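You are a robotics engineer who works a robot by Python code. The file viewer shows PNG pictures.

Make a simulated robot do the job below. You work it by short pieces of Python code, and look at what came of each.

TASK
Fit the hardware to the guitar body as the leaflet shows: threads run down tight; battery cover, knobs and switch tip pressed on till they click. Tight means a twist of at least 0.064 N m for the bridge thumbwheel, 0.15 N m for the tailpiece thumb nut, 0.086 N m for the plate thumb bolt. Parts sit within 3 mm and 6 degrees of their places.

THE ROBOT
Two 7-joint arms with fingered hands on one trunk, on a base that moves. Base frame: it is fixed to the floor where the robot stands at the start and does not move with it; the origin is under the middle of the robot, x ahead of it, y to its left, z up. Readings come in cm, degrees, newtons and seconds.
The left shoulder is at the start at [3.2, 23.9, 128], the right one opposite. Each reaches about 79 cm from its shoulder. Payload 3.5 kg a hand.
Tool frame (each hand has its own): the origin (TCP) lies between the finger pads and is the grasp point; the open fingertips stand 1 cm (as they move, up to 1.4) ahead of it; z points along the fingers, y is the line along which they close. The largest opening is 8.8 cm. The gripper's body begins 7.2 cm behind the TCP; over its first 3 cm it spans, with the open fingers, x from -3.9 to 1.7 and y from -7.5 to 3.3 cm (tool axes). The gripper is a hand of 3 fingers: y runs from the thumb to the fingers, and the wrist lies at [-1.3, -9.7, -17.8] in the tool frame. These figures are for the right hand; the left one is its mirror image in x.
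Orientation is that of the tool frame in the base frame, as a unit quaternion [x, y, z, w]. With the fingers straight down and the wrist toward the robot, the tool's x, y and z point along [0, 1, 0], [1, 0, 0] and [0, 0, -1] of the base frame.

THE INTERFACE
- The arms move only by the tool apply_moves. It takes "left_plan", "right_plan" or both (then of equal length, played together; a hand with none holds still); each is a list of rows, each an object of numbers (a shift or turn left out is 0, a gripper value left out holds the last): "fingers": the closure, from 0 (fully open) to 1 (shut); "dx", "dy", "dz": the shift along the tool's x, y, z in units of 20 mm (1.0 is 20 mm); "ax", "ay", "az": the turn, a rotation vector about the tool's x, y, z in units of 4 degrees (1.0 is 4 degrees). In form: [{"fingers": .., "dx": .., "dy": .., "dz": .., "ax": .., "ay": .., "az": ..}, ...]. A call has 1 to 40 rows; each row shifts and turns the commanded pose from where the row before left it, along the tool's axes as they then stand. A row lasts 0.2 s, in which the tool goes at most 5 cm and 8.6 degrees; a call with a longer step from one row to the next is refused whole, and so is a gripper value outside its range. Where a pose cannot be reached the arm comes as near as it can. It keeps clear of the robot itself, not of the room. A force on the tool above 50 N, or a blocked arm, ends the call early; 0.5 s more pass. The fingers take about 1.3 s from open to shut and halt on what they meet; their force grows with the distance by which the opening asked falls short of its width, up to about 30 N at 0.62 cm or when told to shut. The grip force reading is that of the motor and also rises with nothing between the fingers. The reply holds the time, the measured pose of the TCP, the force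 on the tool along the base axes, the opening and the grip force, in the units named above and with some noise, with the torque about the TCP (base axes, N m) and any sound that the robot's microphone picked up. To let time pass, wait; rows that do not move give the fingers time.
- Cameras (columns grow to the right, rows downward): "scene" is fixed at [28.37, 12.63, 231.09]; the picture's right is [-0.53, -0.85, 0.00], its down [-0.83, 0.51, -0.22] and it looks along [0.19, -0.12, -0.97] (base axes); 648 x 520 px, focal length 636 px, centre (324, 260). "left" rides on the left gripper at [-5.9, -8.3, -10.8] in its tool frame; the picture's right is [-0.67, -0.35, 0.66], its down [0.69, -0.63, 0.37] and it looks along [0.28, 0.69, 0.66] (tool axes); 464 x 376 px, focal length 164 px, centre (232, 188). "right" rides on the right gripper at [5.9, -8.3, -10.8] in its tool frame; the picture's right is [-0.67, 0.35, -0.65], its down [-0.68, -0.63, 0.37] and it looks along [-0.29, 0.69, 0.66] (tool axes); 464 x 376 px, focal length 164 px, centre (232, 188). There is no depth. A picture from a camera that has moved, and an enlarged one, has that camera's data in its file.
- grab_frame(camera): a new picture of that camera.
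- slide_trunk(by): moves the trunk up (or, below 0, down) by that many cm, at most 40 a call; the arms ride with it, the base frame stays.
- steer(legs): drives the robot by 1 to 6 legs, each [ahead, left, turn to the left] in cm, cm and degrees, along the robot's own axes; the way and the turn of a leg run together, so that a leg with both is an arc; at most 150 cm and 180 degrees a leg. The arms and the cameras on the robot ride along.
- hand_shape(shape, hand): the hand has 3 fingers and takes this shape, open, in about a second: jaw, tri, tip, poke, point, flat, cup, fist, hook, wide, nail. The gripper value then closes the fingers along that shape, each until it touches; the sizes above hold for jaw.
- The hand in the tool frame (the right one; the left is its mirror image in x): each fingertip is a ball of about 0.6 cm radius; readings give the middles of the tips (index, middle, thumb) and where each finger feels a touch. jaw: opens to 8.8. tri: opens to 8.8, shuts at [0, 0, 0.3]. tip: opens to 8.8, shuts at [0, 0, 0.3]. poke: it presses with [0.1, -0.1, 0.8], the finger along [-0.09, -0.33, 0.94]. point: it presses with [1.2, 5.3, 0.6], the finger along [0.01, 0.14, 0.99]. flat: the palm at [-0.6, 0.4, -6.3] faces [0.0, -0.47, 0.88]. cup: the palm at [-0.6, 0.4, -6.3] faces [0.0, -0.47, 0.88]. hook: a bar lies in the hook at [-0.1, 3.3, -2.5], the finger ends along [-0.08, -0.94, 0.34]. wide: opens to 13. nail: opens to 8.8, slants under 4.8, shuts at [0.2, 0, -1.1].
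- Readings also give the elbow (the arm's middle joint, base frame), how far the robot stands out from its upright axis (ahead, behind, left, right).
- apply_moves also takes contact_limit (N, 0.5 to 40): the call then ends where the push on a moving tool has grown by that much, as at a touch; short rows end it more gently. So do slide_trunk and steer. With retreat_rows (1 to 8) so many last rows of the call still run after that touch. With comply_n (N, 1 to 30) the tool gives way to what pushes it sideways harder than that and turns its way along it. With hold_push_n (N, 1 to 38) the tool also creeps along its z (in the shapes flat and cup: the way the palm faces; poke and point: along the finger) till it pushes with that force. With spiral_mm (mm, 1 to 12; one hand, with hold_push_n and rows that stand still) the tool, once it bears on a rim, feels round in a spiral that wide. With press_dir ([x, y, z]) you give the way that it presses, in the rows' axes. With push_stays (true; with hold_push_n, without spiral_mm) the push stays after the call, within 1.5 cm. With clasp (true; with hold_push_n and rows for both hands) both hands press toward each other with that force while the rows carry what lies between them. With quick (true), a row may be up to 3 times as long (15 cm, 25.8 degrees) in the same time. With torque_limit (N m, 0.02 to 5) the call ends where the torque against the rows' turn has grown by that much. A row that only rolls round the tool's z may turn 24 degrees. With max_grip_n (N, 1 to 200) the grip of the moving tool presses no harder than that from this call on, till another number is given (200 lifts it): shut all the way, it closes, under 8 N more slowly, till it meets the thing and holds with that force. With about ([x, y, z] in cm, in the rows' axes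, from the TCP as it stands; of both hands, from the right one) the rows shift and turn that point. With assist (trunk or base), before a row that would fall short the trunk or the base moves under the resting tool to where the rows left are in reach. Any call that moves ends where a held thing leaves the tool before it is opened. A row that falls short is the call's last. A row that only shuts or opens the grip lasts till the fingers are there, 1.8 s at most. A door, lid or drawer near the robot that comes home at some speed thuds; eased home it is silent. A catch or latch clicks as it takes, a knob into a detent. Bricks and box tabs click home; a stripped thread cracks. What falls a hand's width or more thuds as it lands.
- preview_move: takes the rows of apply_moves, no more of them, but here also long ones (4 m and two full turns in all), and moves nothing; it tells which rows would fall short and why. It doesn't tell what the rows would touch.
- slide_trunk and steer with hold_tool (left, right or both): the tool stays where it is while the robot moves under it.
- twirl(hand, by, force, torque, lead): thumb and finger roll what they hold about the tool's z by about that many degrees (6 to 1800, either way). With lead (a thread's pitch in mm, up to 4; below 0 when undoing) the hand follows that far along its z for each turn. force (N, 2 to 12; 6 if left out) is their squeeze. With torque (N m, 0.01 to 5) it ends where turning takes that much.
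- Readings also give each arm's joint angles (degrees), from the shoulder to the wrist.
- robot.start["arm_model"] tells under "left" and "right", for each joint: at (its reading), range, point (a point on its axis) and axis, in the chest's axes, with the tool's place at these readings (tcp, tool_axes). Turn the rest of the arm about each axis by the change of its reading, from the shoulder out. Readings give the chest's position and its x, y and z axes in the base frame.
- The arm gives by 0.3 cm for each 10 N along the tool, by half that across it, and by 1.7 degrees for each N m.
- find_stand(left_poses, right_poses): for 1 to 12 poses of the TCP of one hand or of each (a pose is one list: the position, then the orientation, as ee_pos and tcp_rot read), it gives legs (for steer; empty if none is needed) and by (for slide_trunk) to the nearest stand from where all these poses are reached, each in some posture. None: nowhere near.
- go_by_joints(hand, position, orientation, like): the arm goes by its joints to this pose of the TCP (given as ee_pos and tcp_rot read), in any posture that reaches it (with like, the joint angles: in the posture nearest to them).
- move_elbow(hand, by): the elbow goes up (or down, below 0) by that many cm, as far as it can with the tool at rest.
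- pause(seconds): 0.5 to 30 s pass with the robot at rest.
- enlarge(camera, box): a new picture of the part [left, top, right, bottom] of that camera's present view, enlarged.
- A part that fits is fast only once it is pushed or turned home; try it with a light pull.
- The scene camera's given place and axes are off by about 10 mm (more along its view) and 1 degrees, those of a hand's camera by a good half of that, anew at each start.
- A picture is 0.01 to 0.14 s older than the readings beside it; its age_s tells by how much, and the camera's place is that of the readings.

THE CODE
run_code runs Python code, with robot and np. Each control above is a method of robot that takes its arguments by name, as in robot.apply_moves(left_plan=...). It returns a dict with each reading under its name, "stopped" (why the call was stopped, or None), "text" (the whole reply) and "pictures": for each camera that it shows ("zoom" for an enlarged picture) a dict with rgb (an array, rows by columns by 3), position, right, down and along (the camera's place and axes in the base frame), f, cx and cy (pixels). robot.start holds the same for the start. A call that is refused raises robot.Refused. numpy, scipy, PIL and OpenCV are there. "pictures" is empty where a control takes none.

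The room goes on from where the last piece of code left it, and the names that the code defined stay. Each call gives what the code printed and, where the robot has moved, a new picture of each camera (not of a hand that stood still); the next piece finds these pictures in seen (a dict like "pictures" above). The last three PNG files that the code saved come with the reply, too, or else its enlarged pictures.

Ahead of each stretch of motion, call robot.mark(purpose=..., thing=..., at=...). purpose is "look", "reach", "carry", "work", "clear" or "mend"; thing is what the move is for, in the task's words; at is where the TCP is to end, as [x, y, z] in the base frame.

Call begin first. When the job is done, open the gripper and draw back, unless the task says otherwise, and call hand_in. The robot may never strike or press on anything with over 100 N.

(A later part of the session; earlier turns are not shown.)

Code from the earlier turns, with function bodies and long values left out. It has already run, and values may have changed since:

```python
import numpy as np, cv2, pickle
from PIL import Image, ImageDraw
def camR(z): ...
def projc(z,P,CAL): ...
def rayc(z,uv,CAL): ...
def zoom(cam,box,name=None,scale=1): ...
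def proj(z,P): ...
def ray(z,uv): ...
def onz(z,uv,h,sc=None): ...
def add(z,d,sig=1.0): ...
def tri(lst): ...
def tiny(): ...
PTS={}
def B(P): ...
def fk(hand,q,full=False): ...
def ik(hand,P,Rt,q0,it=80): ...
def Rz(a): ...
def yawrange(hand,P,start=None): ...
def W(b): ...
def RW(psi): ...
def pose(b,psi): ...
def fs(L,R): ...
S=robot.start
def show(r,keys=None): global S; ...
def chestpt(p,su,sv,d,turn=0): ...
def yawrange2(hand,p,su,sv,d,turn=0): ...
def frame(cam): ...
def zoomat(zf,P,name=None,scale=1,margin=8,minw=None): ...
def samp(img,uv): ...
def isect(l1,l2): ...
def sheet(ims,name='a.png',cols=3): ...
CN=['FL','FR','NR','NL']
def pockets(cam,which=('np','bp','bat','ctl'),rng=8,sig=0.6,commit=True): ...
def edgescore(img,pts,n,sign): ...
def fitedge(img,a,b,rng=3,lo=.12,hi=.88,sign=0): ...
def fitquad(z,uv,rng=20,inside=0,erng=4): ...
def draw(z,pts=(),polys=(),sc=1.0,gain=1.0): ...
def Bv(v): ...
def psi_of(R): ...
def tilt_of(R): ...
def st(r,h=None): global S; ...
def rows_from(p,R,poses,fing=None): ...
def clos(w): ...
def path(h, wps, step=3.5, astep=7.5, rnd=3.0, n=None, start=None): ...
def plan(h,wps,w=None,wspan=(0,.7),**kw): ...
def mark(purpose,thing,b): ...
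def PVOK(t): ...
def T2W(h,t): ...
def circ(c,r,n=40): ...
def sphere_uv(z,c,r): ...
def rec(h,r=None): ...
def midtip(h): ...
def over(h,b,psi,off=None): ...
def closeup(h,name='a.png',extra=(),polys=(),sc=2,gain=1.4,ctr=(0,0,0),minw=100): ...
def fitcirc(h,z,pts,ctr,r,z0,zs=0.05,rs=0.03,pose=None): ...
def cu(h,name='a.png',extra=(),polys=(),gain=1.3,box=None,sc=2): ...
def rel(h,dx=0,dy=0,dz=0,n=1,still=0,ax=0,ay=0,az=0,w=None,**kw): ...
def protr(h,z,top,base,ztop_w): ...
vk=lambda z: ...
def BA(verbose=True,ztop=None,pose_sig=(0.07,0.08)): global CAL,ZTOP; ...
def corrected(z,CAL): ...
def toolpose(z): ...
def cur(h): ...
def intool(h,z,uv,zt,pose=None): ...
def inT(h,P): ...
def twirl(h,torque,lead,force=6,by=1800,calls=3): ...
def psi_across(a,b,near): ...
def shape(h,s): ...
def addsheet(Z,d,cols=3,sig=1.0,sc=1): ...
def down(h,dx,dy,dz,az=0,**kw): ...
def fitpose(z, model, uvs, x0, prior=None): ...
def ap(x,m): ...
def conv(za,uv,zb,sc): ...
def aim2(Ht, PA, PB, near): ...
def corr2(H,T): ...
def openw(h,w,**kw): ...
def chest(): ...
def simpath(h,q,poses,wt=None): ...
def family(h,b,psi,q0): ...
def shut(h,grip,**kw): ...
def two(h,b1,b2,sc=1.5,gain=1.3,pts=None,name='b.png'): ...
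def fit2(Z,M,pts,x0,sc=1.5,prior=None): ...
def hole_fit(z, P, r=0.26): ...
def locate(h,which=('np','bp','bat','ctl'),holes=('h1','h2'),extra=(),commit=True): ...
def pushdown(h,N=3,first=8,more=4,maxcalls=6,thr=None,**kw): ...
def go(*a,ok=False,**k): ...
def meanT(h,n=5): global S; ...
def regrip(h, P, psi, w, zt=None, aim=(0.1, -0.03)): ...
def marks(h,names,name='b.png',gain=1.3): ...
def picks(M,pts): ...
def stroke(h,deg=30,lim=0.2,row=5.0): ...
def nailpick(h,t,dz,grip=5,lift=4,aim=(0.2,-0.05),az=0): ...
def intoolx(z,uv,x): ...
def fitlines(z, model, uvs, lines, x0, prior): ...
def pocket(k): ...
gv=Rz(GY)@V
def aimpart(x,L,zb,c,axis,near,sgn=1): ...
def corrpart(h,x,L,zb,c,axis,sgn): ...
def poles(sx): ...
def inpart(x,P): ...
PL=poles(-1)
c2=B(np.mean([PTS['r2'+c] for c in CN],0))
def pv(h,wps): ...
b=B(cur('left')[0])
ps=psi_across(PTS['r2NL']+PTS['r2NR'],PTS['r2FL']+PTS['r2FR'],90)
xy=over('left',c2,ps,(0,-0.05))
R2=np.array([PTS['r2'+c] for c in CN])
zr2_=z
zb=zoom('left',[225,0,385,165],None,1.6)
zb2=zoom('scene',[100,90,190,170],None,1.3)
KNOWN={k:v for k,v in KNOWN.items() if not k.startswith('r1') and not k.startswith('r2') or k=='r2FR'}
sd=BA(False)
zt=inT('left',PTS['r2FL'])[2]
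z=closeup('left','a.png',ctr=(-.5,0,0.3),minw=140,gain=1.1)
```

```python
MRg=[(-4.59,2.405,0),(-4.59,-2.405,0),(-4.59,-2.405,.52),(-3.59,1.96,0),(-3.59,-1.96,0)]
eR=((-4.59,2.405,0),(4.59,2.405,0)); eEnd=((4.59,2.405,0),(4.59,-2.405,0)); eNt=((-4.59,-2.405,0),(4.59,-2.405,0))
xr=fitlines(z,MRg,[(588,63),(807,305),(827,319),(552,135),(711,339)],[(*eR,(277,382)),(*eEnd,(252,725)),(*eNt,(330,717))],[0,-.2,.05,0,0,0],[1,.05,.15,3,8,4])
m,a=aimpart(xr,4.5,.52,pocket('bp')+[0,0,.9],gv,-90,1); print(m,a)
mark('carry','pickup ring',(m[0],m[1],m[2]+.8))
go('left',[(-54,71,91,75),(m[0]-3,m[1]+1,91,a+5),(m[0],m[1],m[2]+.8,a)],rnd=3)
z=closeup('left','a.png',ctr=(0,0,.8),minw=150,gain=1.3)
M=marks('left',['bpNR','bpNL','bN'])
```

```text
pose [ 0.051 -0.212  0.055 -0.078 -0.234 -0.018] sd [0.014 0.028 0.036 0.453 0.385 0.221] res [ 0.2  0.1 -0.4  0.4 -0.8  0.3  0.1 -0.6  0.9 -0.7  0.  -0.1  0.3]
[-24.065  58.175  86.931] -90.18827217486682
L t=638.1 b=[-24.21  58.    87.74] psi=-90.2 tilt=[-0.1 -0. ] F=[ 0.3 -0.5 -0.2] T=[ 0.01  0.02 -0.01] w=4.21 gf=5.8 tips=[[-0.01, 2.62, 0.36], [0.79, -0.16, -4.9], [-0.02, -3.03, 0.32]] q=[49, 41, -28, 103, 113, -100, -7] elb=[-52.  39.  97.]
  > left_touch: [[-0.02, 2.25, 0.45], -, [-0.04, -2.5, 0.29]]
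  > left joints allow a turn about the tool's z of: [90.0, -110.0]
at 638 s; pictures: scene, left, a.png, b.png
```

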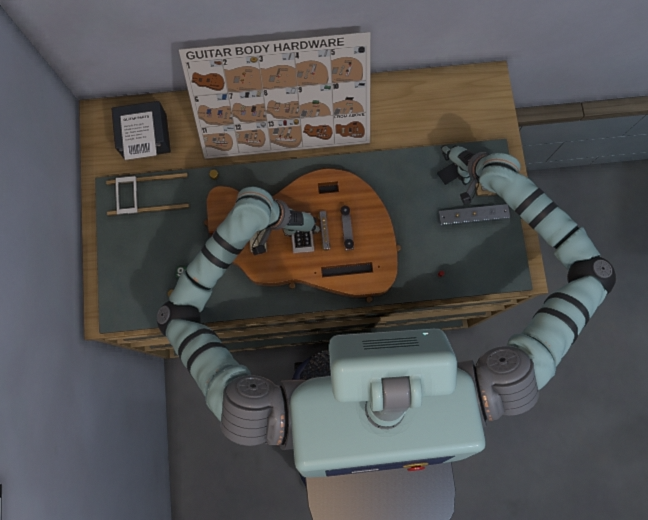

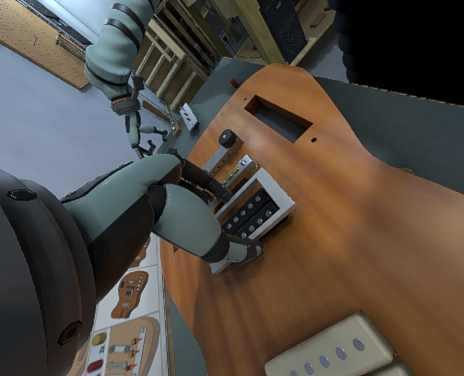

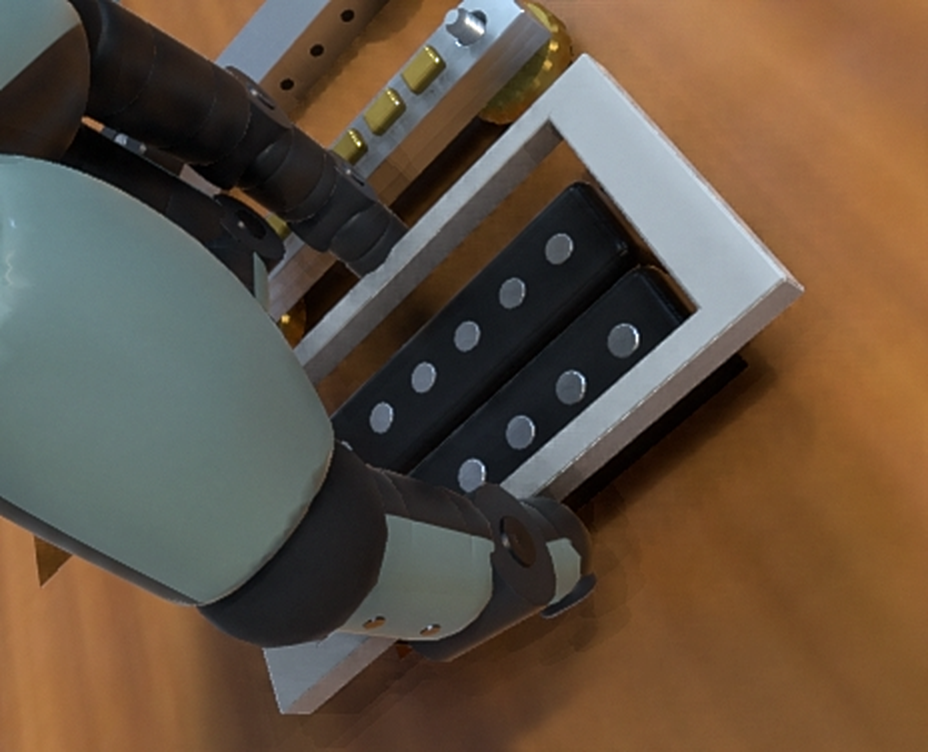

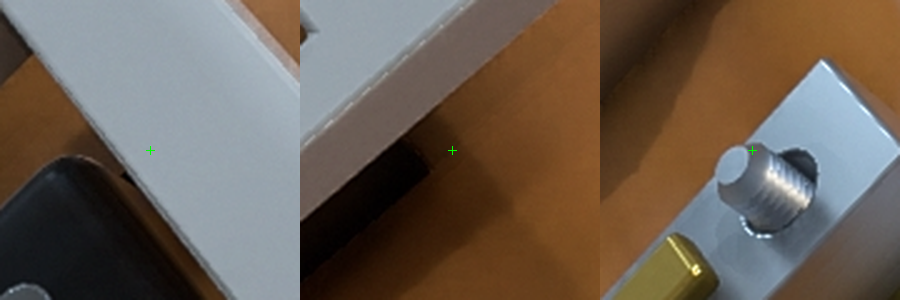

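```python
locate('left',which=('ctl',),extra=picks(M,[None,(431,172),(733,165)]))
xr=fitlines(z,MRg+[(4.59,-2.405,0)],[(584,52),(788,277),(805,290),(549,119),(697,310),(281,713)],[(*eR,(297,347))],[0,-.2,.05,0,0,0],[1,.05,.1,3,8,4])
zt=cur('left')[0][2]-86.37
xk=fitpose(z,[PL[i] for i in(0,1,2,3,4,6,7,8)],[(559,248),(512,293),(467,336),(424,377),(381,417),(623,340),(571,387),(521,431)],[0,-.1,zt,0,0,0],[1,1,.05,.7,.7,5])
print('pocket in tool',inT('left',pocket('bp')))
H=ap(xr,[(3.5,0,.52),(-3.5,0,.52)]); T=ap(xk,[(3.5,0,0),(-3.5,0,0)]); d,az=corr2(H,T); print(d,az,H,T)
assert np.abs(d[:2]).max()<.6 and abs(az)<3
mark('carry','pickup ring',(-24.1,58.17,86.5))
down('left',d[0],d[1],d[2]-0.15,az=az)
pushdown('left',2,first=8,more=3,maxcalls=3)
z=closeup('left','a.png',ctr=(0,0,.8),minw=150,gain=1.3,sc=1.7)
```

```text
locate left 8 corr [ 0.134 -0.103  0.06   0.019  0.016  0.012] res {'bpNL': 0.4, 'bN': 0.3, 'ctlFL': 0.1, 'ctlFR': 0.4, 'ctlNR': 0.1, 'ctlNL': 0.4, 'h1': 0.2, 'h2': 0.2}
pose [ 0.022 -0.196  0.054  0.235 -0.388  0.132] sd [0.014 0.024 0.032 0.454 0.421 0.23 ] res [ 0.1  0.1 -1.   0.5 -0.4  0.6  0.5 -0.5  0.9 -1.1  0.2  0.6 -0.3]
pose [ 0.365 -0.093  1.28  -0.301 -0.001  0.023] sd [0.02  0.032 0.043 0.555 0.515 0.358] res [ 0.2  0.1  0.2 -0.1  0.1 -0.1 -0.2  0.1  0.2  0.1  0.1 -0.2 -0.2 -0.3 -0.4  0.2]
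pocket in tool [ 0.372 -0.125  2.192]
[0.347 0.106 0.706] -0.10830850175437945 [[ 3.518 -0.19   0.598]
 [-3.482 -0.206  0.551]] [[ 3.865 -0.091  1.28 ]
 [-3.135 -0.094  1.28 ]]
L t=638.8 b=[-24.08  58.33  87.14] psi=-90.2 tilt=[-0.1  0. ] F=[ 0.3 -0.1 -0.9] T=[-0.    0.01 -0.01] w=4.21 gf=5.8 tips=[[-0.01, 2.62, 0.36], [0.79, -0.16, -4.9], [-0.02, -3.03, 0.32]] q=[48, 40, -29, 101, 112, -100, -9] elb=[-52.  39.  96.]
  > left_touch: [[0.01, 2.18, 0.4], -, [0.01, -2.57, 0.29]]
  > left joints allow a turn about the tool's z of: [230.0, -110.0]
L t=641.6 b=[-24.05  58.38  86.49] psi=-90.1 tilt=[0.  0.1] F=[-0.5 -0.   2.1] T=[-0.02 -0.06  0.01] w=4.21 gf=6.1 tips=[[-0.01, 2.62, 0.36], [0.79, -0.16, -4.9], [-0.02, -3.03, 0.32]] q=[48, 40, -29, 101, 111, -99, -10] elb=[-52.  39.  96.]
  > left_mean force: [-0.42, 0.25, 0.67]
  > left_touch: [[-0.07, 2.37, 0.64], -, [-0.04, -2.65, 0.28]]
  > right_mean force: [-0.08, -0.29, -0.02]
  > left joints allow a turn about the tool's z of: [230.0, -110.0]
at 642 s; pictures: scene, left, a.png
```

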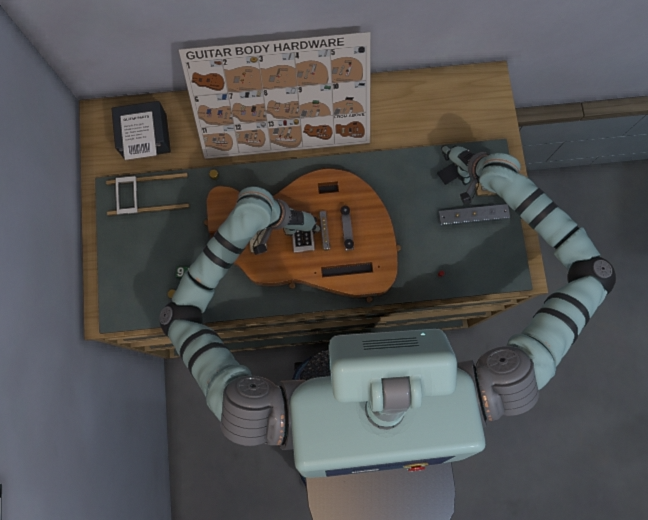

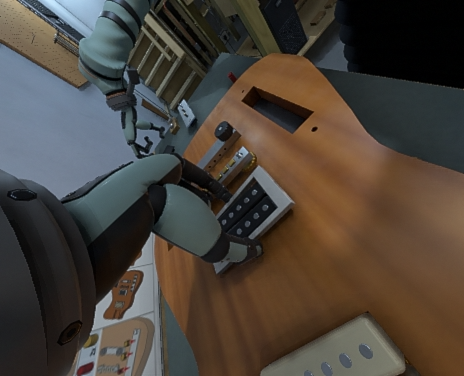

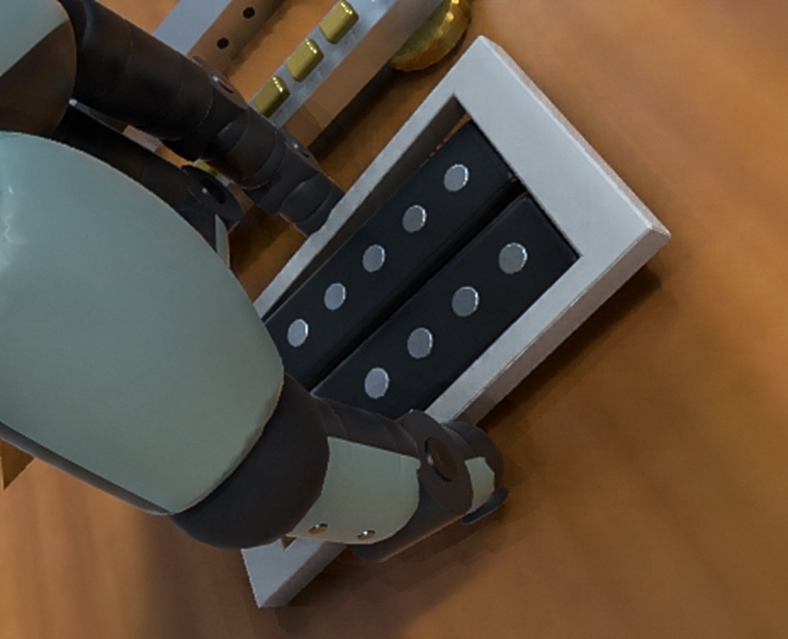

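```python
xr=fitlines(z,MRg+[(4.59,-2.405,0)],[(481,35),(652,226),(671,237),(455,93),(581,256),(258,607)],[(*eR,(253,308))],[0,-.2,.05,0,0,0],[1,.05,.1,3,18,4])
zt=cur('left')[0][2]-86.37
xk=fitpose(z,[PL[i] for i in(0,1,2,3,4,6,7,8,9)],[(456,177),(414,218),(374,258),(335,296),(298,332),(513,258),(466,301),(420,343),(376,383)],[0,-.1,zt,0,0,0],[1,1,.08,.7,.7,5])
print(ap(xr,[(-3.59,1.96,.52),(-3.59,-1.96,.52),(3.59,1.96,.52),(3.59,-1.96,.52)])); print(ap(xk,[(-3.45,1.9,0),(-3.45,-1.9,0),(3.45,1.9,0),(3.45,-1.9,0)])); tiny()
```

```text
pose [ 0.031 -0.198  0.057  0.701 -5.885  0.025] sd [0.015 0.025 0.033 0.412 0.363 0.218] res [ 0.3 -0.2 -0.2  0.6  0.  -0.4  0.3  0.4 -0.3 -0.4  0.3  0.3 -0.6]
pose [-0.037 -0.219  0.089 -0.314 -0.243  0.14 ] sd [0.023 0.038 0.05  0.518 0.483 0.339] res [ 0.4  0.2  0.3  0.2 -0.  -0.   0.  -0.  -0.3  0.3 -0.1 -0.2 -0.4  0.1 -0.1 -0.2  0.2 -0.3]
[[-3.595  1.756  0.23 ]
 [-3.591 -2.164  0.182]
 [ 3.547  1.754  0.966]
 [ 3.551 -2.165  0.918]]
[[-3.492  1.673  0.064]
 [-3.482 -2.127  0.084]
 [ 3.408  1.69   0.093]
 [ 3.418 -2.11   0.114]]
at 642 s; pictures: t.png
```

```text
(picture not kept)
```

```python
mark('clear','pickup ring',(-24.1,58.3,90.5))
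openw('left',5.0)
z=closeup('left','a.png',ctr=(0,0,.8),minw=150,gain=1.3,sc=1.7)
```

```text
L t=642.9 b=[-24.09  58.39  86.45] psi=-90.1 tilt=[0.1 0.1] F=[-1.4  0.4  4.4] T=[ 0.   -0.13 -0.02] w=5.11 gf=0.0 tips=[[0.0, 2.88, 0.4], [0.79, -0.16, -4.9], [-0.1, -3.34, 0.31]] q=[48, 40, -29, 101, 111, -99, -10] elb=[-52.  39.  96.]
  > left_mean force: [0.22, 0.81, 2.98]
  > left_touch: [[-0.29, 3.15, 1.07], -, -]
  > right_mean force: [0.18, -0.1, 0.02]
  > left joints allow a turn about the tool's z of: [230.0, -110.0]
at 643 s; pictures: scene, left, a.png
```

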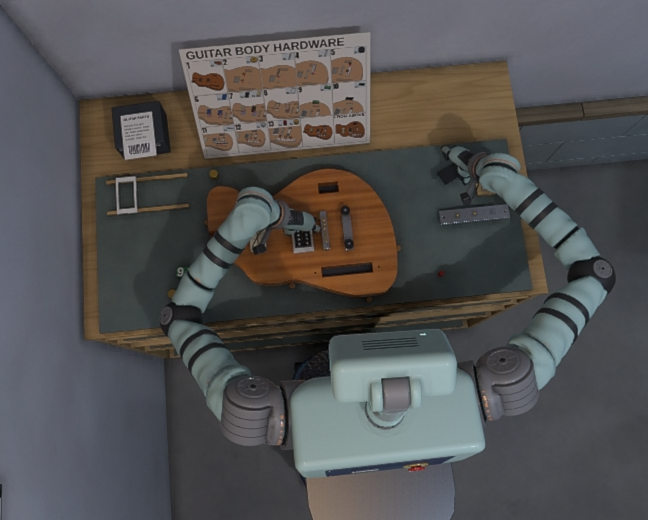

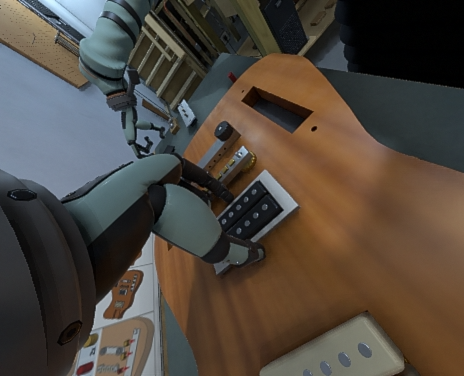

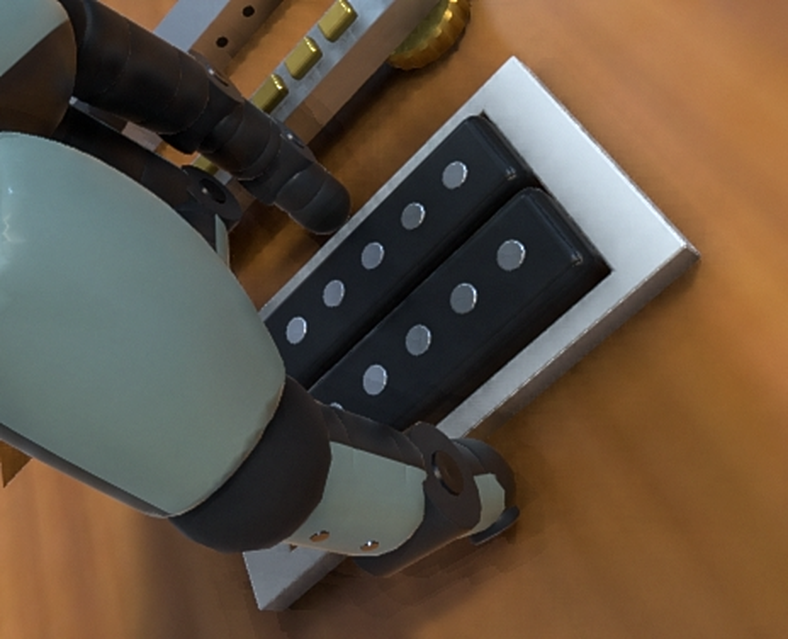

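```python
R1=np.array([PTS['r1'+c] for c in CN]); c1=B(R1.mean(0)); ps=psi_across(R1[2]+R1[3],R1[0]+R1[1],90)
xy=over('left',c1,ps,(0,-0.1)); b=B(cur('left')[0])
mark('reach','pickup ring',(*xy,85.2))
go('left',[(b[0]-.2,b[1],90.8,-90),(xy[0]+4,xy[1]-2,91,ps-10),(*xy,88,ps),(*xy,85.2,ps)],w=6.0,wspan=(.25,.7),rnd=2)
z=closeup('left','a.png',ctr=(-.5,0,2.5),minw=140,polys=[R1],gain=1.1)
```

```text
L t=649.5 b=[-66.55  73.21  85.18] psi=89.5 tilt=[-0.3 -0. ] F=[-0.9 -0.2 -0.1] T=[ 0.03 -0.01 -0.01] w=6.39 gf=0.1 tips=[[0.02, 3.62, 0.4], [0.8, -0.26, -4.03], [-0.01, -3.68, 0.38]] q=[64, 47, -28, 40, 53, -107, 120] elb=[-53.  43. 104.]
  > left joints allow a turn about the tool's z of: [110.0, -10.0]
at 650 s; pictures: scene, left, a.png
```

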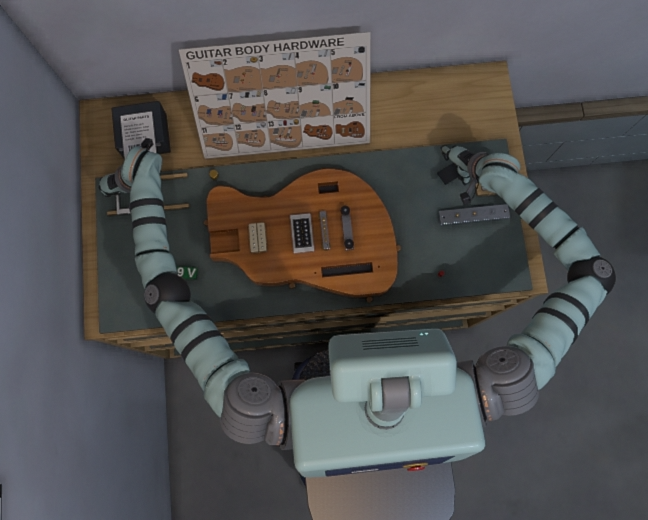

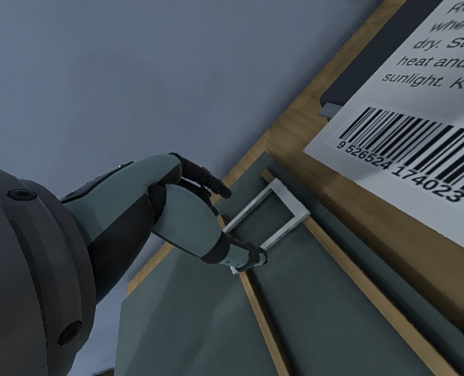

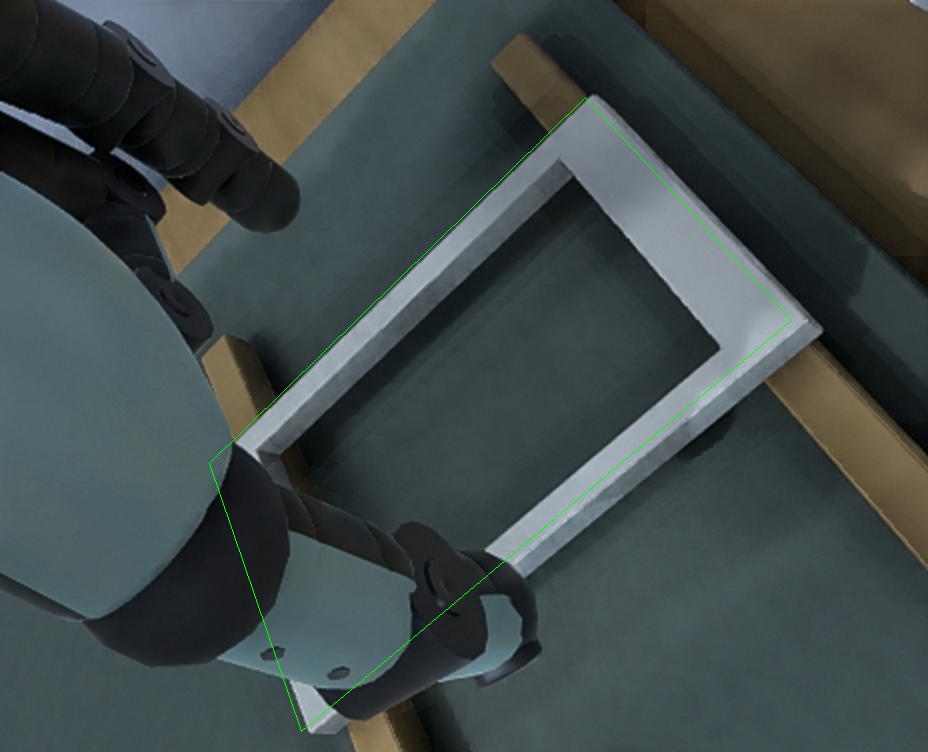

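```python
x0=fitlines(z,MRg+[(4.59,-2.405,0),(3.59,1.96,0)],[(593,93),(808,319),(824,331),(561,157),(721,348),(309,733),(257,454)],[],[0,-.2,2.56,0,0,0],[1,1,.1,.5,.5,4])
down('left',x0[0],x0[1]+0.15,x0[2]+0.26-0.32,az=x0[5])
shut('left',6)
mark('carry','pickup ring',(-34.8,58.2,87.7))
r=rel('left',dz=-1.6,n=2); assert not r['stopped']
xr=np.array([0,-.2,.06,0,0,0]); m,a=aimpart(xr,4.5,.52,pocket('np')+[0,0,.9],gv,-90,1); print(m,a)
b=B(cur('left')[0])
go('left',[(b[0]+1,b[1]-1.5,91,80),(m[0]-3,m[1]+1,91,a+5),(m[0],m[1],m[2]+.8,a)],rnd=3)
z=closeup('left','a.png',ctr=(0,0,.8),minw=150,gain=1.2)
```

```text
pose [-0.086 -0.22   2.608  0.338 -0.233 -0.412] sd [0.013 0.022 0.038 0.358 0.333 0.18 ] res [-0.   0.3  0.   0.5 -0.6  0.1 -0.2  0.1  0.6 -0.7  0.4  1.  -0.5 -1.6]
L t=650.6 b=[-66.42  73.19  82.82] psi=89.9 tilt=[-0.3 -0.2] F=[0.5 0.3 0.2] T=[ 0.01  0.03 -0.02] w=6.39 gf=0.0 tips=[[0.02, 3.62, 0.4], [0.8, -0.26, -4.03], [-0.01, -3.68, 0.38]] q=[65, 44, -30, 34, 51, -101, 118] elb=[-52.  43. 104.]
  > left joints allow a turn about the tool's z of: [110.0, 0.0]
L t=652.7 b=[-66.44  73.18  82.84] psi=90.0 tilt=[-0.3 -0.2] F=[-0.  -0.1  0.1] T=[ 0.01 -0.03 -0.02] w=4.21 gf=5.6 tips=[[0.0, 2.51, 0.28], [0.83, -0.22, -4.56], [0.06, -3.03, 0.19]] q=[65, 44, -30, 34, 51, -101, 118] elb=[-52.  43. 104.]
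  > left_mean force: [-0.06, 0.02, -0.01]
  > left_touch: [[0.01, 2.1, 0.3], -, [-0.01, -2.79, 0.32]]
  > right_mean force: [0.01, -0.04, 0.01]
  > left joints allow a turn about the tool's z of: [110.0, 0.0]
L t=653.5 b=[-66.54  73.3   84.42] psi=90.0 tilt=[-0.2 -0.2] F=[-0.5  0.1 -0.9] T=[-0.02  0.    0.03] w=4.21 gf=5.8 tips=[[0.0, 2.51, 0.28], [0.8, -0.19, -5.01], [0.06, -3.03, 0.19]] q=[65, 45, -28, 37, 52, -105, 119] elb=[-52.  43. 104.]
  > left_touch: [[-0.01, 2.13, 0.32], -, [-0.03, -2.67, 0.26]]
  > left joints allow a turn about the tool's z of: [110.0, 0.0]
[-34.76   58.244  86.937] -90.16999999999997
L t=659.9 b=[-34.69  58.37  87.61] psi=-90.1 tilt=[0.3 0.3] F=[0.1 0.  0.1] T=[-0.02 -0.01 -0.03] w=4.23 gf=5.6 tips=[[0.0, 2.51, 0.28], [0.8, -0.19, -5.01], [-0.03, -3.07, 0.29]] q=[42, 54, -22, 100, 124, -100, -21] elb=[-58.  35.  99.]
  > left_touch: [[-0.05, 2.06, 0.29], -, [-0.06, -2.76, 0.31]]
  > left joints allow a turn about the tool's z of: [210.0, -120.0]
at 660 s; pictures: scene, left, a.png
```

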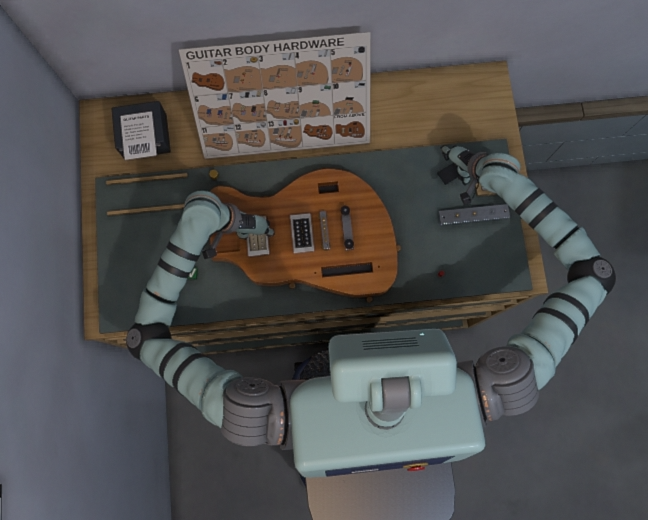

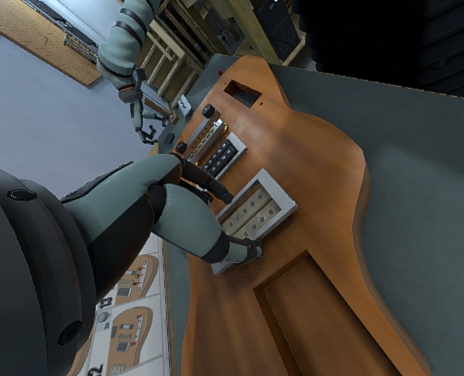

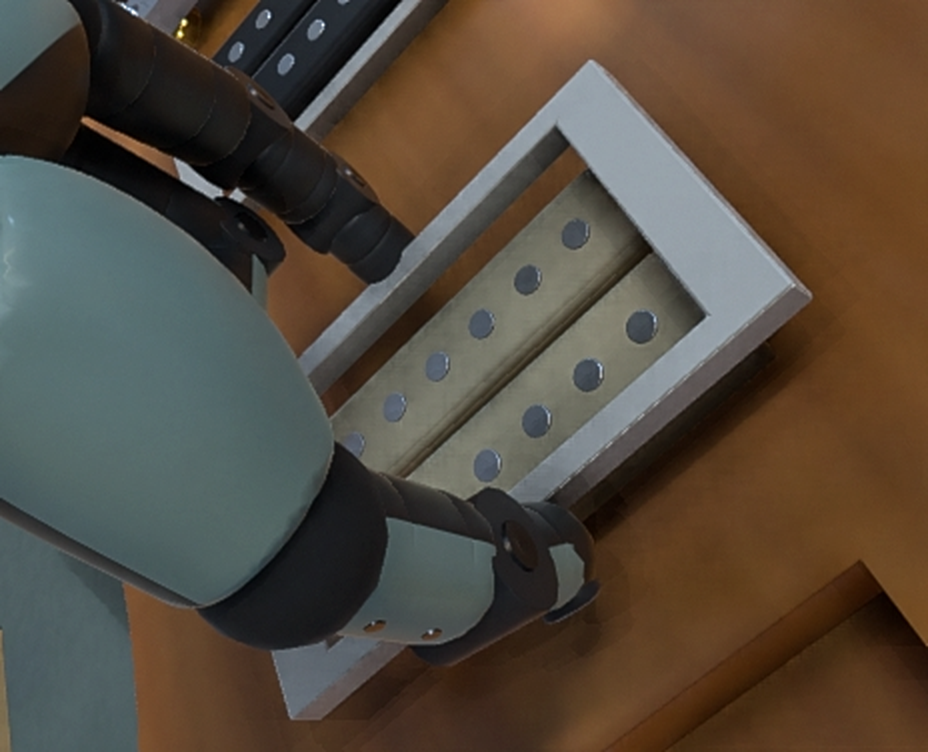

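```python
locate('left',which=('ctl',))
xr=fitlines(z,MRg+[(4.59,-2.405,0)],[(591,58),(796,283),(813,296),(556,125),(707,315),(290,718)],[(*eR,(301,355))],[0,-.3,.15,0,0,0],[1,.05,.15,3,8,4])
zt=cur('left')[0][2]-86.37
xk=fitpose(z,[PL[i] for i in(0,1,2,3,4,6,7,8,9)],[(575,233),(527,280),(481,324),(437,366),(395,407),(642,327),(588,375),(537,421),(487,465)],[0,-.1,zt,0,0,0],[1,1,.05,.7,.7,5])
print('pocket in tool',inT('left',pocket('np')))
H=ap(xr,[(3.5,0,.52),(-3.5,0,.52)]); T=ap(xk,[(3.5,0,0),(-3.5,0,0)]); d,az=corr2(H,T); print(d,az,H,T)
assert np.abs(d[:2]).max()<.6 and abs(az)<3
mark('carry','pickup ring',(-34.7,58.25,86.5))
down('left',d[0],d[1],d[2]-0.15,az=az)
pushdown('left',2,first=9,more=3,maxcalls=3)
z=closeup('left','a.png',ctr=(0,0,.8),minw=150,gain=1.2,sc=1.7)
```

```text
locate left 6 corr [ 0.073 -0.014  0.035 -0.07   0.041 -0.   ] res {'ctlFL': 0.8, 'ctlFR': 0.2, 'ctlNR': 0.6, 'ctlNL': 0.1, 'h1': 0.4, 'h2': 0.7}
pose [ 0.012 -0.265  0.184  0.266 -0.34  -0.031] sd [0.014 0.024 0.034 0.461 0.431 0.232] res [-0.   0.  -0.6  0.4 -0.1  0.4  0.6 -0.6  0.3 -0.7  0.1  0.7 -0.2]
pose [-0.001 -0.212  1.156 -0.33  -0.426  0.165] sd [0.019 0.03  0.041 0.532 0.502 0.346] res [ 0.2  0.6  0.3 -0.   0.2 -0.   0.   0.2 -0.4  0.1 -0.1 -0.2  0.  -0.2 -0.2 -0.2  0.  -0.1]
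pocket in tool [-0.088 -0.265  2.077]
[-0.011  0.055  0.452] 0.19815507723731685 [[ 3.509 -0.27   0.725]
 [-3.491 -0.266  0.683]] [[ 3.499 -0.202  1.182]
 [-3.501 -0.222  1.13 ]]
L t=660.7 b=[-34.5   58.29  87.34] psi=-90.0 tilt=[0.3 0.2] F=[0.6 1.1 0.3] T=[ 0.02 -0.    0.  ] w=4.23 gf=5.8 tips=[[0.0, 2.51, 0.28], [0.8, -0.19, -5.01], [-0.03, -3.07, 0.29]] q=[42, 53, -22, 100, 123, -100, -21] elb=[-58.  35.  99.]
  > left_touch: [[-0.03, 2.08, 0.33], -, [0.05, -2.73, 0.29]]
  > left joints allow a turn about the tool's z of: [210.0, -120.0]
L t=664.3 b=[-34.54  58.51  86.53] psi=-89.9 tilt=[0.3 0.4] F=[ 0.  -0.3  1.9] T=[-0.02 -0.02 -0.03] w=4.23 gf=6.1 tips=[[0.0, 2.51, 0.28], [0.8, -0.19, -5.01], [-0.03, -3.07, 0.29]] q=[41, 53, -22, 99, 122, -99, -23] elb=[-58.  35.  98.]
  > left_mean force: [-0.03, -0.05, 1.78]
  > left_touch: [[-0.09, 2.16, 0.56], -, [-0.2, -2.77, 0.33]]
  > right_mean force: [0.08, -0.33, -0.06]
  > left joints allow a turn about the tool's z of: [210.0, -120.0]
at 664 s; pictures: scene, left, a.png
```

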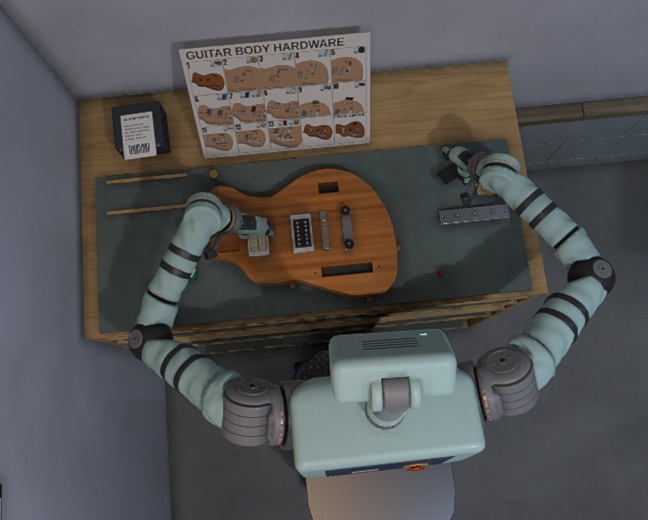

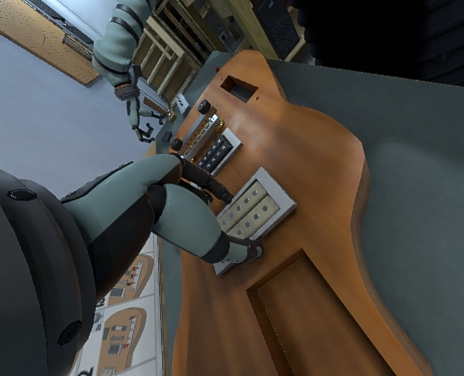

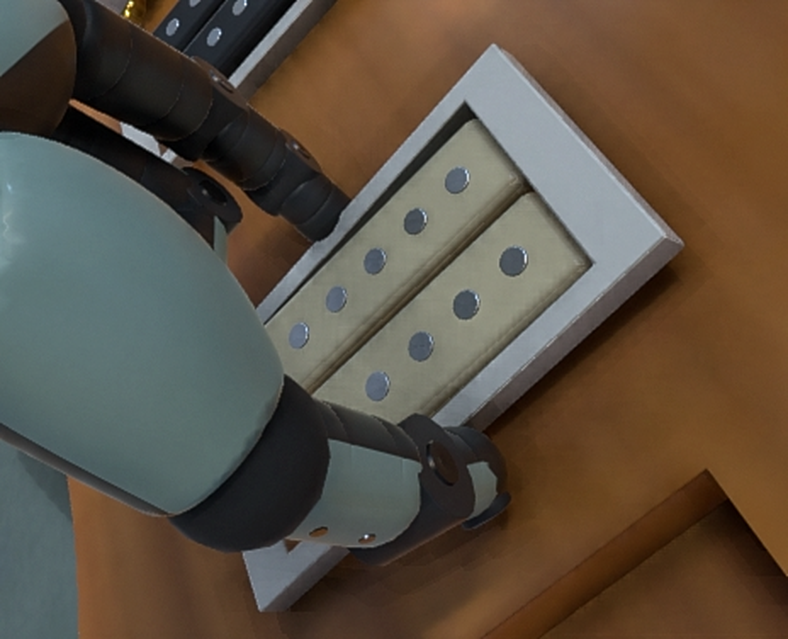

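```python
mark('clear','pickup ring',(-34.6,58.4,90.5))
openw('left',5.1)
z=closeup('left','b.png',ctr=(0,0,.8),minw=150,gain=1.2,sc=1.2)
b=B(cur('left')[0]); go('left',[(b[0],b[1],90,-90)],step=3)
shape('left','jaw')
BT=np.array([PTS['bt%d'%i] for i in(1,2,3,4)]); cB=B(BT.mean(0)); ps=psi_across(BT[0]+BT[3],BT[1]+BT[2],0); print(cB,ps)
xy=over('left',cB,ps,(0.15,-0.1))
mark('reach','battery',(*xy,85.3))
go('left',[(xy[0]+1,xy[1]+.4,90.5,ps-5),(*xy,88,ps),(*xy,85.3,ps)],w=3.9)
z=closeup('left','a.png',ctr=(-.5,0,2.5),minw=100,polys=[BT],sc=1.7)
```

```text
L t=665.6 b=[-34.56  58.51  86.51] psi=-89.9 tilt=[0.3 0.4] F=[-0.7  0.4  1.5] T=[-0.04  0.01 -0.01] w=5.27 gf=0.1 tips=[[0.0, 2.96, 0.3], [0.8, -0.19, -5.01], [0.03, -3.4, 0.25]] q=[41, 53, -22, 99, 122, -99, -23] elb=[-58.  35.  98.]
  > left_mean force: [-0.08, 0.54, 1.14]
  > left_touch: [[-0.33, 3.26, 0.96], -, [-0.34, -3.7, 0.87]]
  > right_mean force: [0.09, 0.12, -0.14]
  > left joints allow a turn about the tool's z of: [210.0, -120.0]
L t=667.0 b=[-34.56  58.35  90.07] psi=-89.9 tilt=[-0.2 -0.2] F=[ 0.1  0.7 -0.6] T=[0.02 0.02 0.  ] w=5.31 gf=0.0 tips=[[0.01, 3.17, 0.31], [0.85, -0.32, -3.96], [-0.1, -3.32, 0.29]] q=[45, 56, -23, 101, 127, -101, -18] elb=[-58.  36. 101.]
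  > left joints allow a turn about the tool's z of: [60.0, -130.0]
L t=667.9 b=[-34.56  58.35  90.06] psi=-89.9 tilt=[-0.2 -0.2] F=[ 0.  -0.5 -0.3] T=[ 0.01  0.04 -0.02] w=7.8 gf=0.1 tips=[[-0.5, 4.9, 0.23], [0.91, 4.41, 0.5], [0.02, -5.1, 0.07]] q=[45, 56, -23, 101, 127, -101, -18] elb=[-59.  36. 101.]
[-52.763  52.244  82.822] -9.857927726709221
L t=672.0 b=[-52.64  52.44  85.3 ] psi=-10.3 tilt=[0.2 0.1] F=[0.1 0.9 0.3] T=[ 0.    0.01 -0.01] w=3.94 gf=0.1 tips=[[-0.45, 2.6, 0.26], [0.87, 2.64, 0.34], [0.02, -2.56, 0.26]] q=[-5, 68, 9, 122, 78, -70, 36] elb=[-65.  16. 101.]
  > left joints allow a turn about the tool's z of: [270.0, -80.0]
at 672 s; pictures: scene, left, b.png, a.png
```

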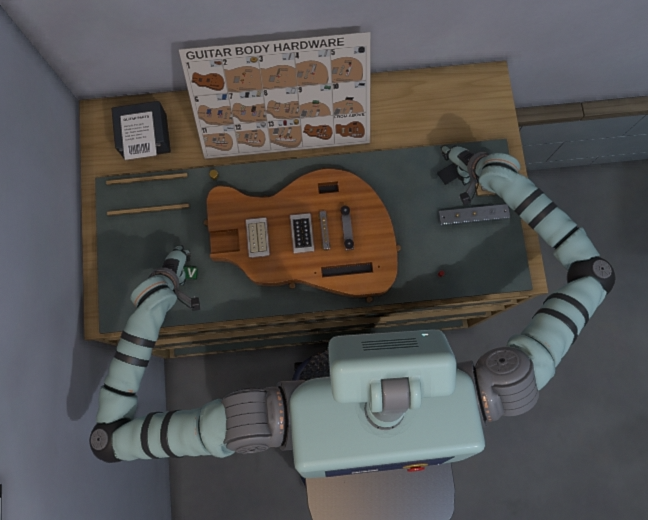

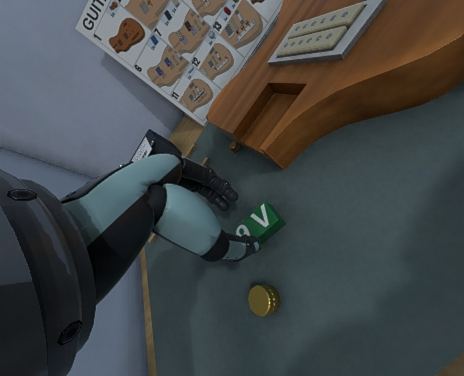

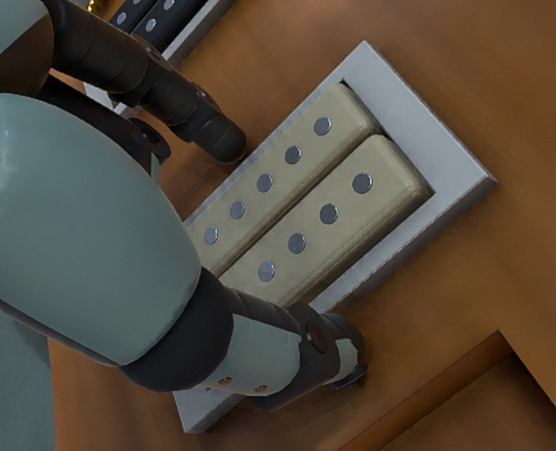

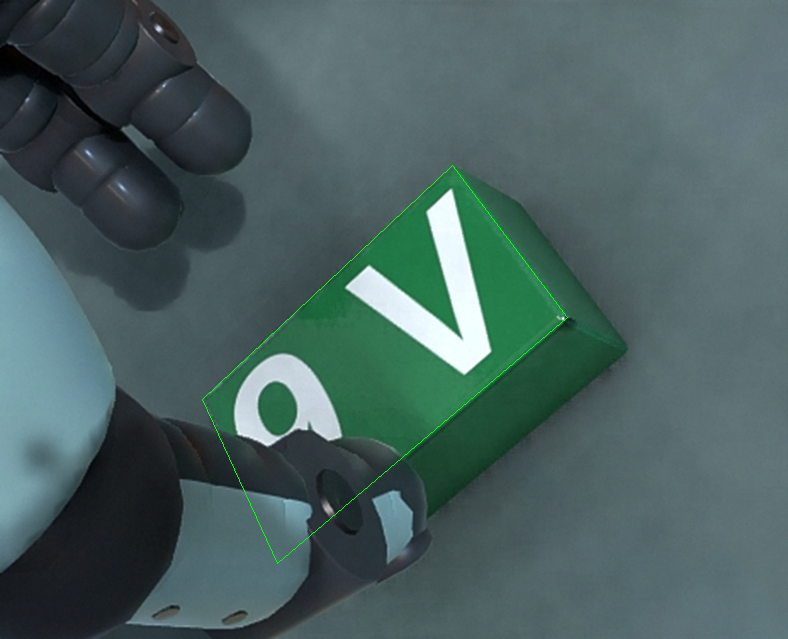

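```python
for c in ['scene','left','right']:
    z_=frame(c); Image.fromarray(z_['rgb']).resize((z_['rgb'].shape[1]*2,z_['rgb'].shape[0]*2),Image.LANCZOS).save(c+'_f.png')
```

```text
at 672 s; pictures: scene_f.png, left_f.png, right_f.png
```

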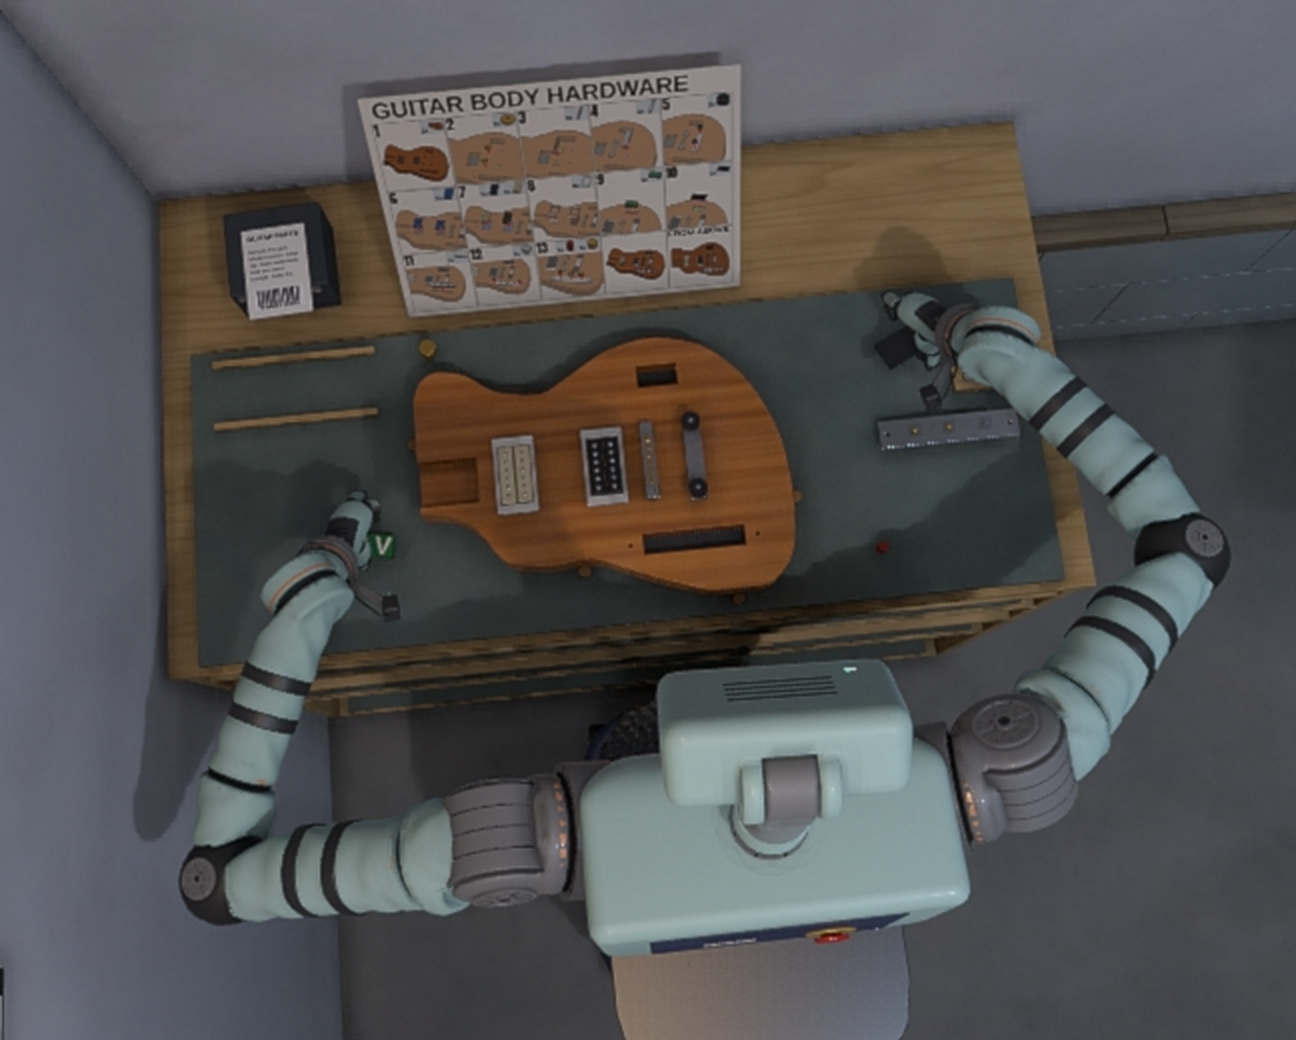

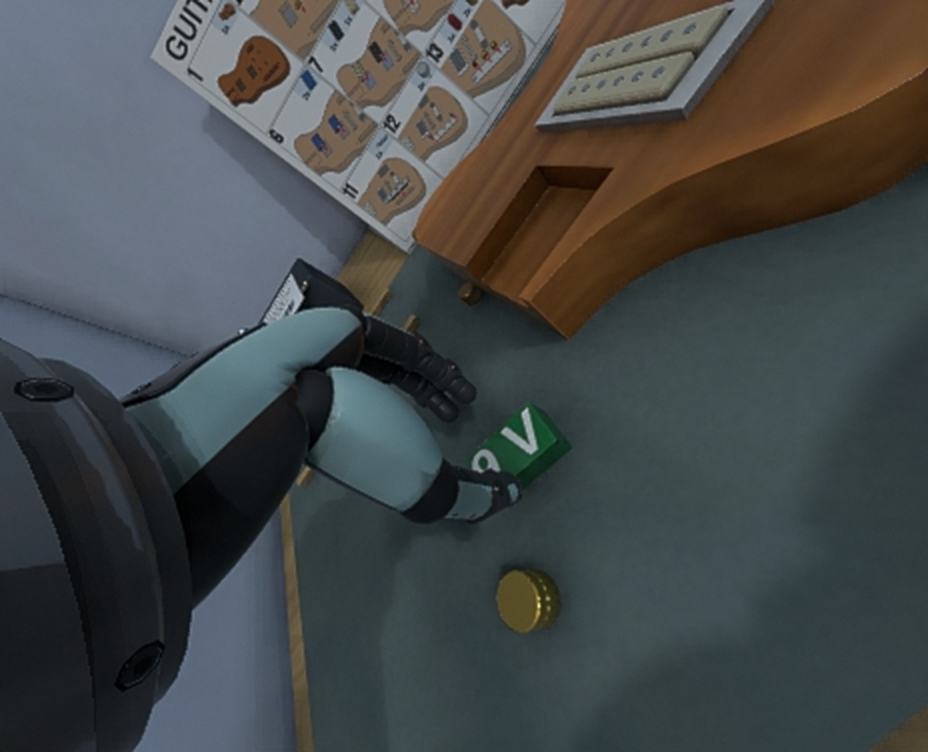

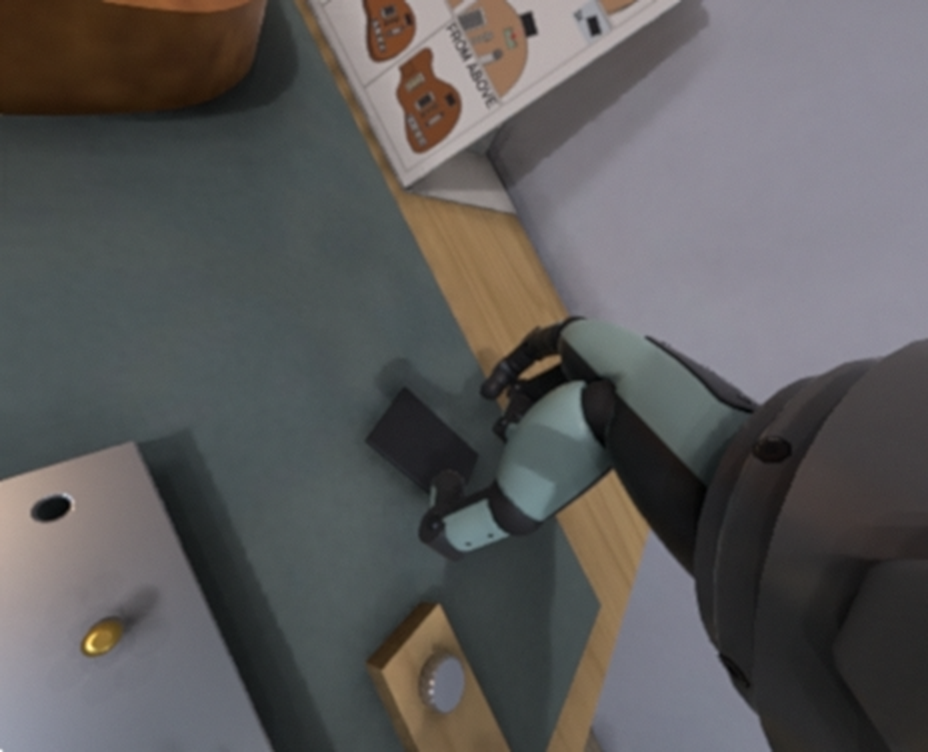

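```python
zl=zoom('scene',[290,85,372,150],'a.png',2)
zl2=zoom('scene',[200,108,290,160],'b.png',2)
st(S)
t=inT('left',BT); print(t,t.mean(0))
```

```text
L t=672.0 b=[-52.64  52.44  85.3 ] psi=-10.3 tilt=[0.2 0.1] F=[0.1 0.9 0.3] T=[ 0.    0.01 -0.01] w=3.94 gf=0.1 tips=[[-0.45, 2.6, 0.26], [0.87, 2.64, 0.34], [0.02, -2.56, 0.26]] q=[-5, 68, 9, 122, 78, -70, 36] elb=[-65.  16. 101.]
R t=672.0 b=[14.04 71.04 84.36] psi=26.3 tilt=[0.3 0.3] F=[ 0.3 -0.6  0.1] T=[-0.03 -0.01  0.03] w=4.44 gf=0.1 tips=[[-0.03, 2.89, -1.12], [-0.77, -0.25, -3.97], [0.01, -2.84, -1.09]] q=[55, 63, -49, 89, 83, -57, 26] elb=[ 33.  38. 105.]
  > left joints allow a turn about the tool's z of: [270.0, -80.0]
[[ 2.48   1.029  2.428]
 [-2.277  1.057  2.46 ]
 [-2.296 -1.455  2.568]
 [ 2.455 -1.495  2.435]] [ 0.091 -0.216  2.473]
at 672 s; pictures: a.png, b.png
```

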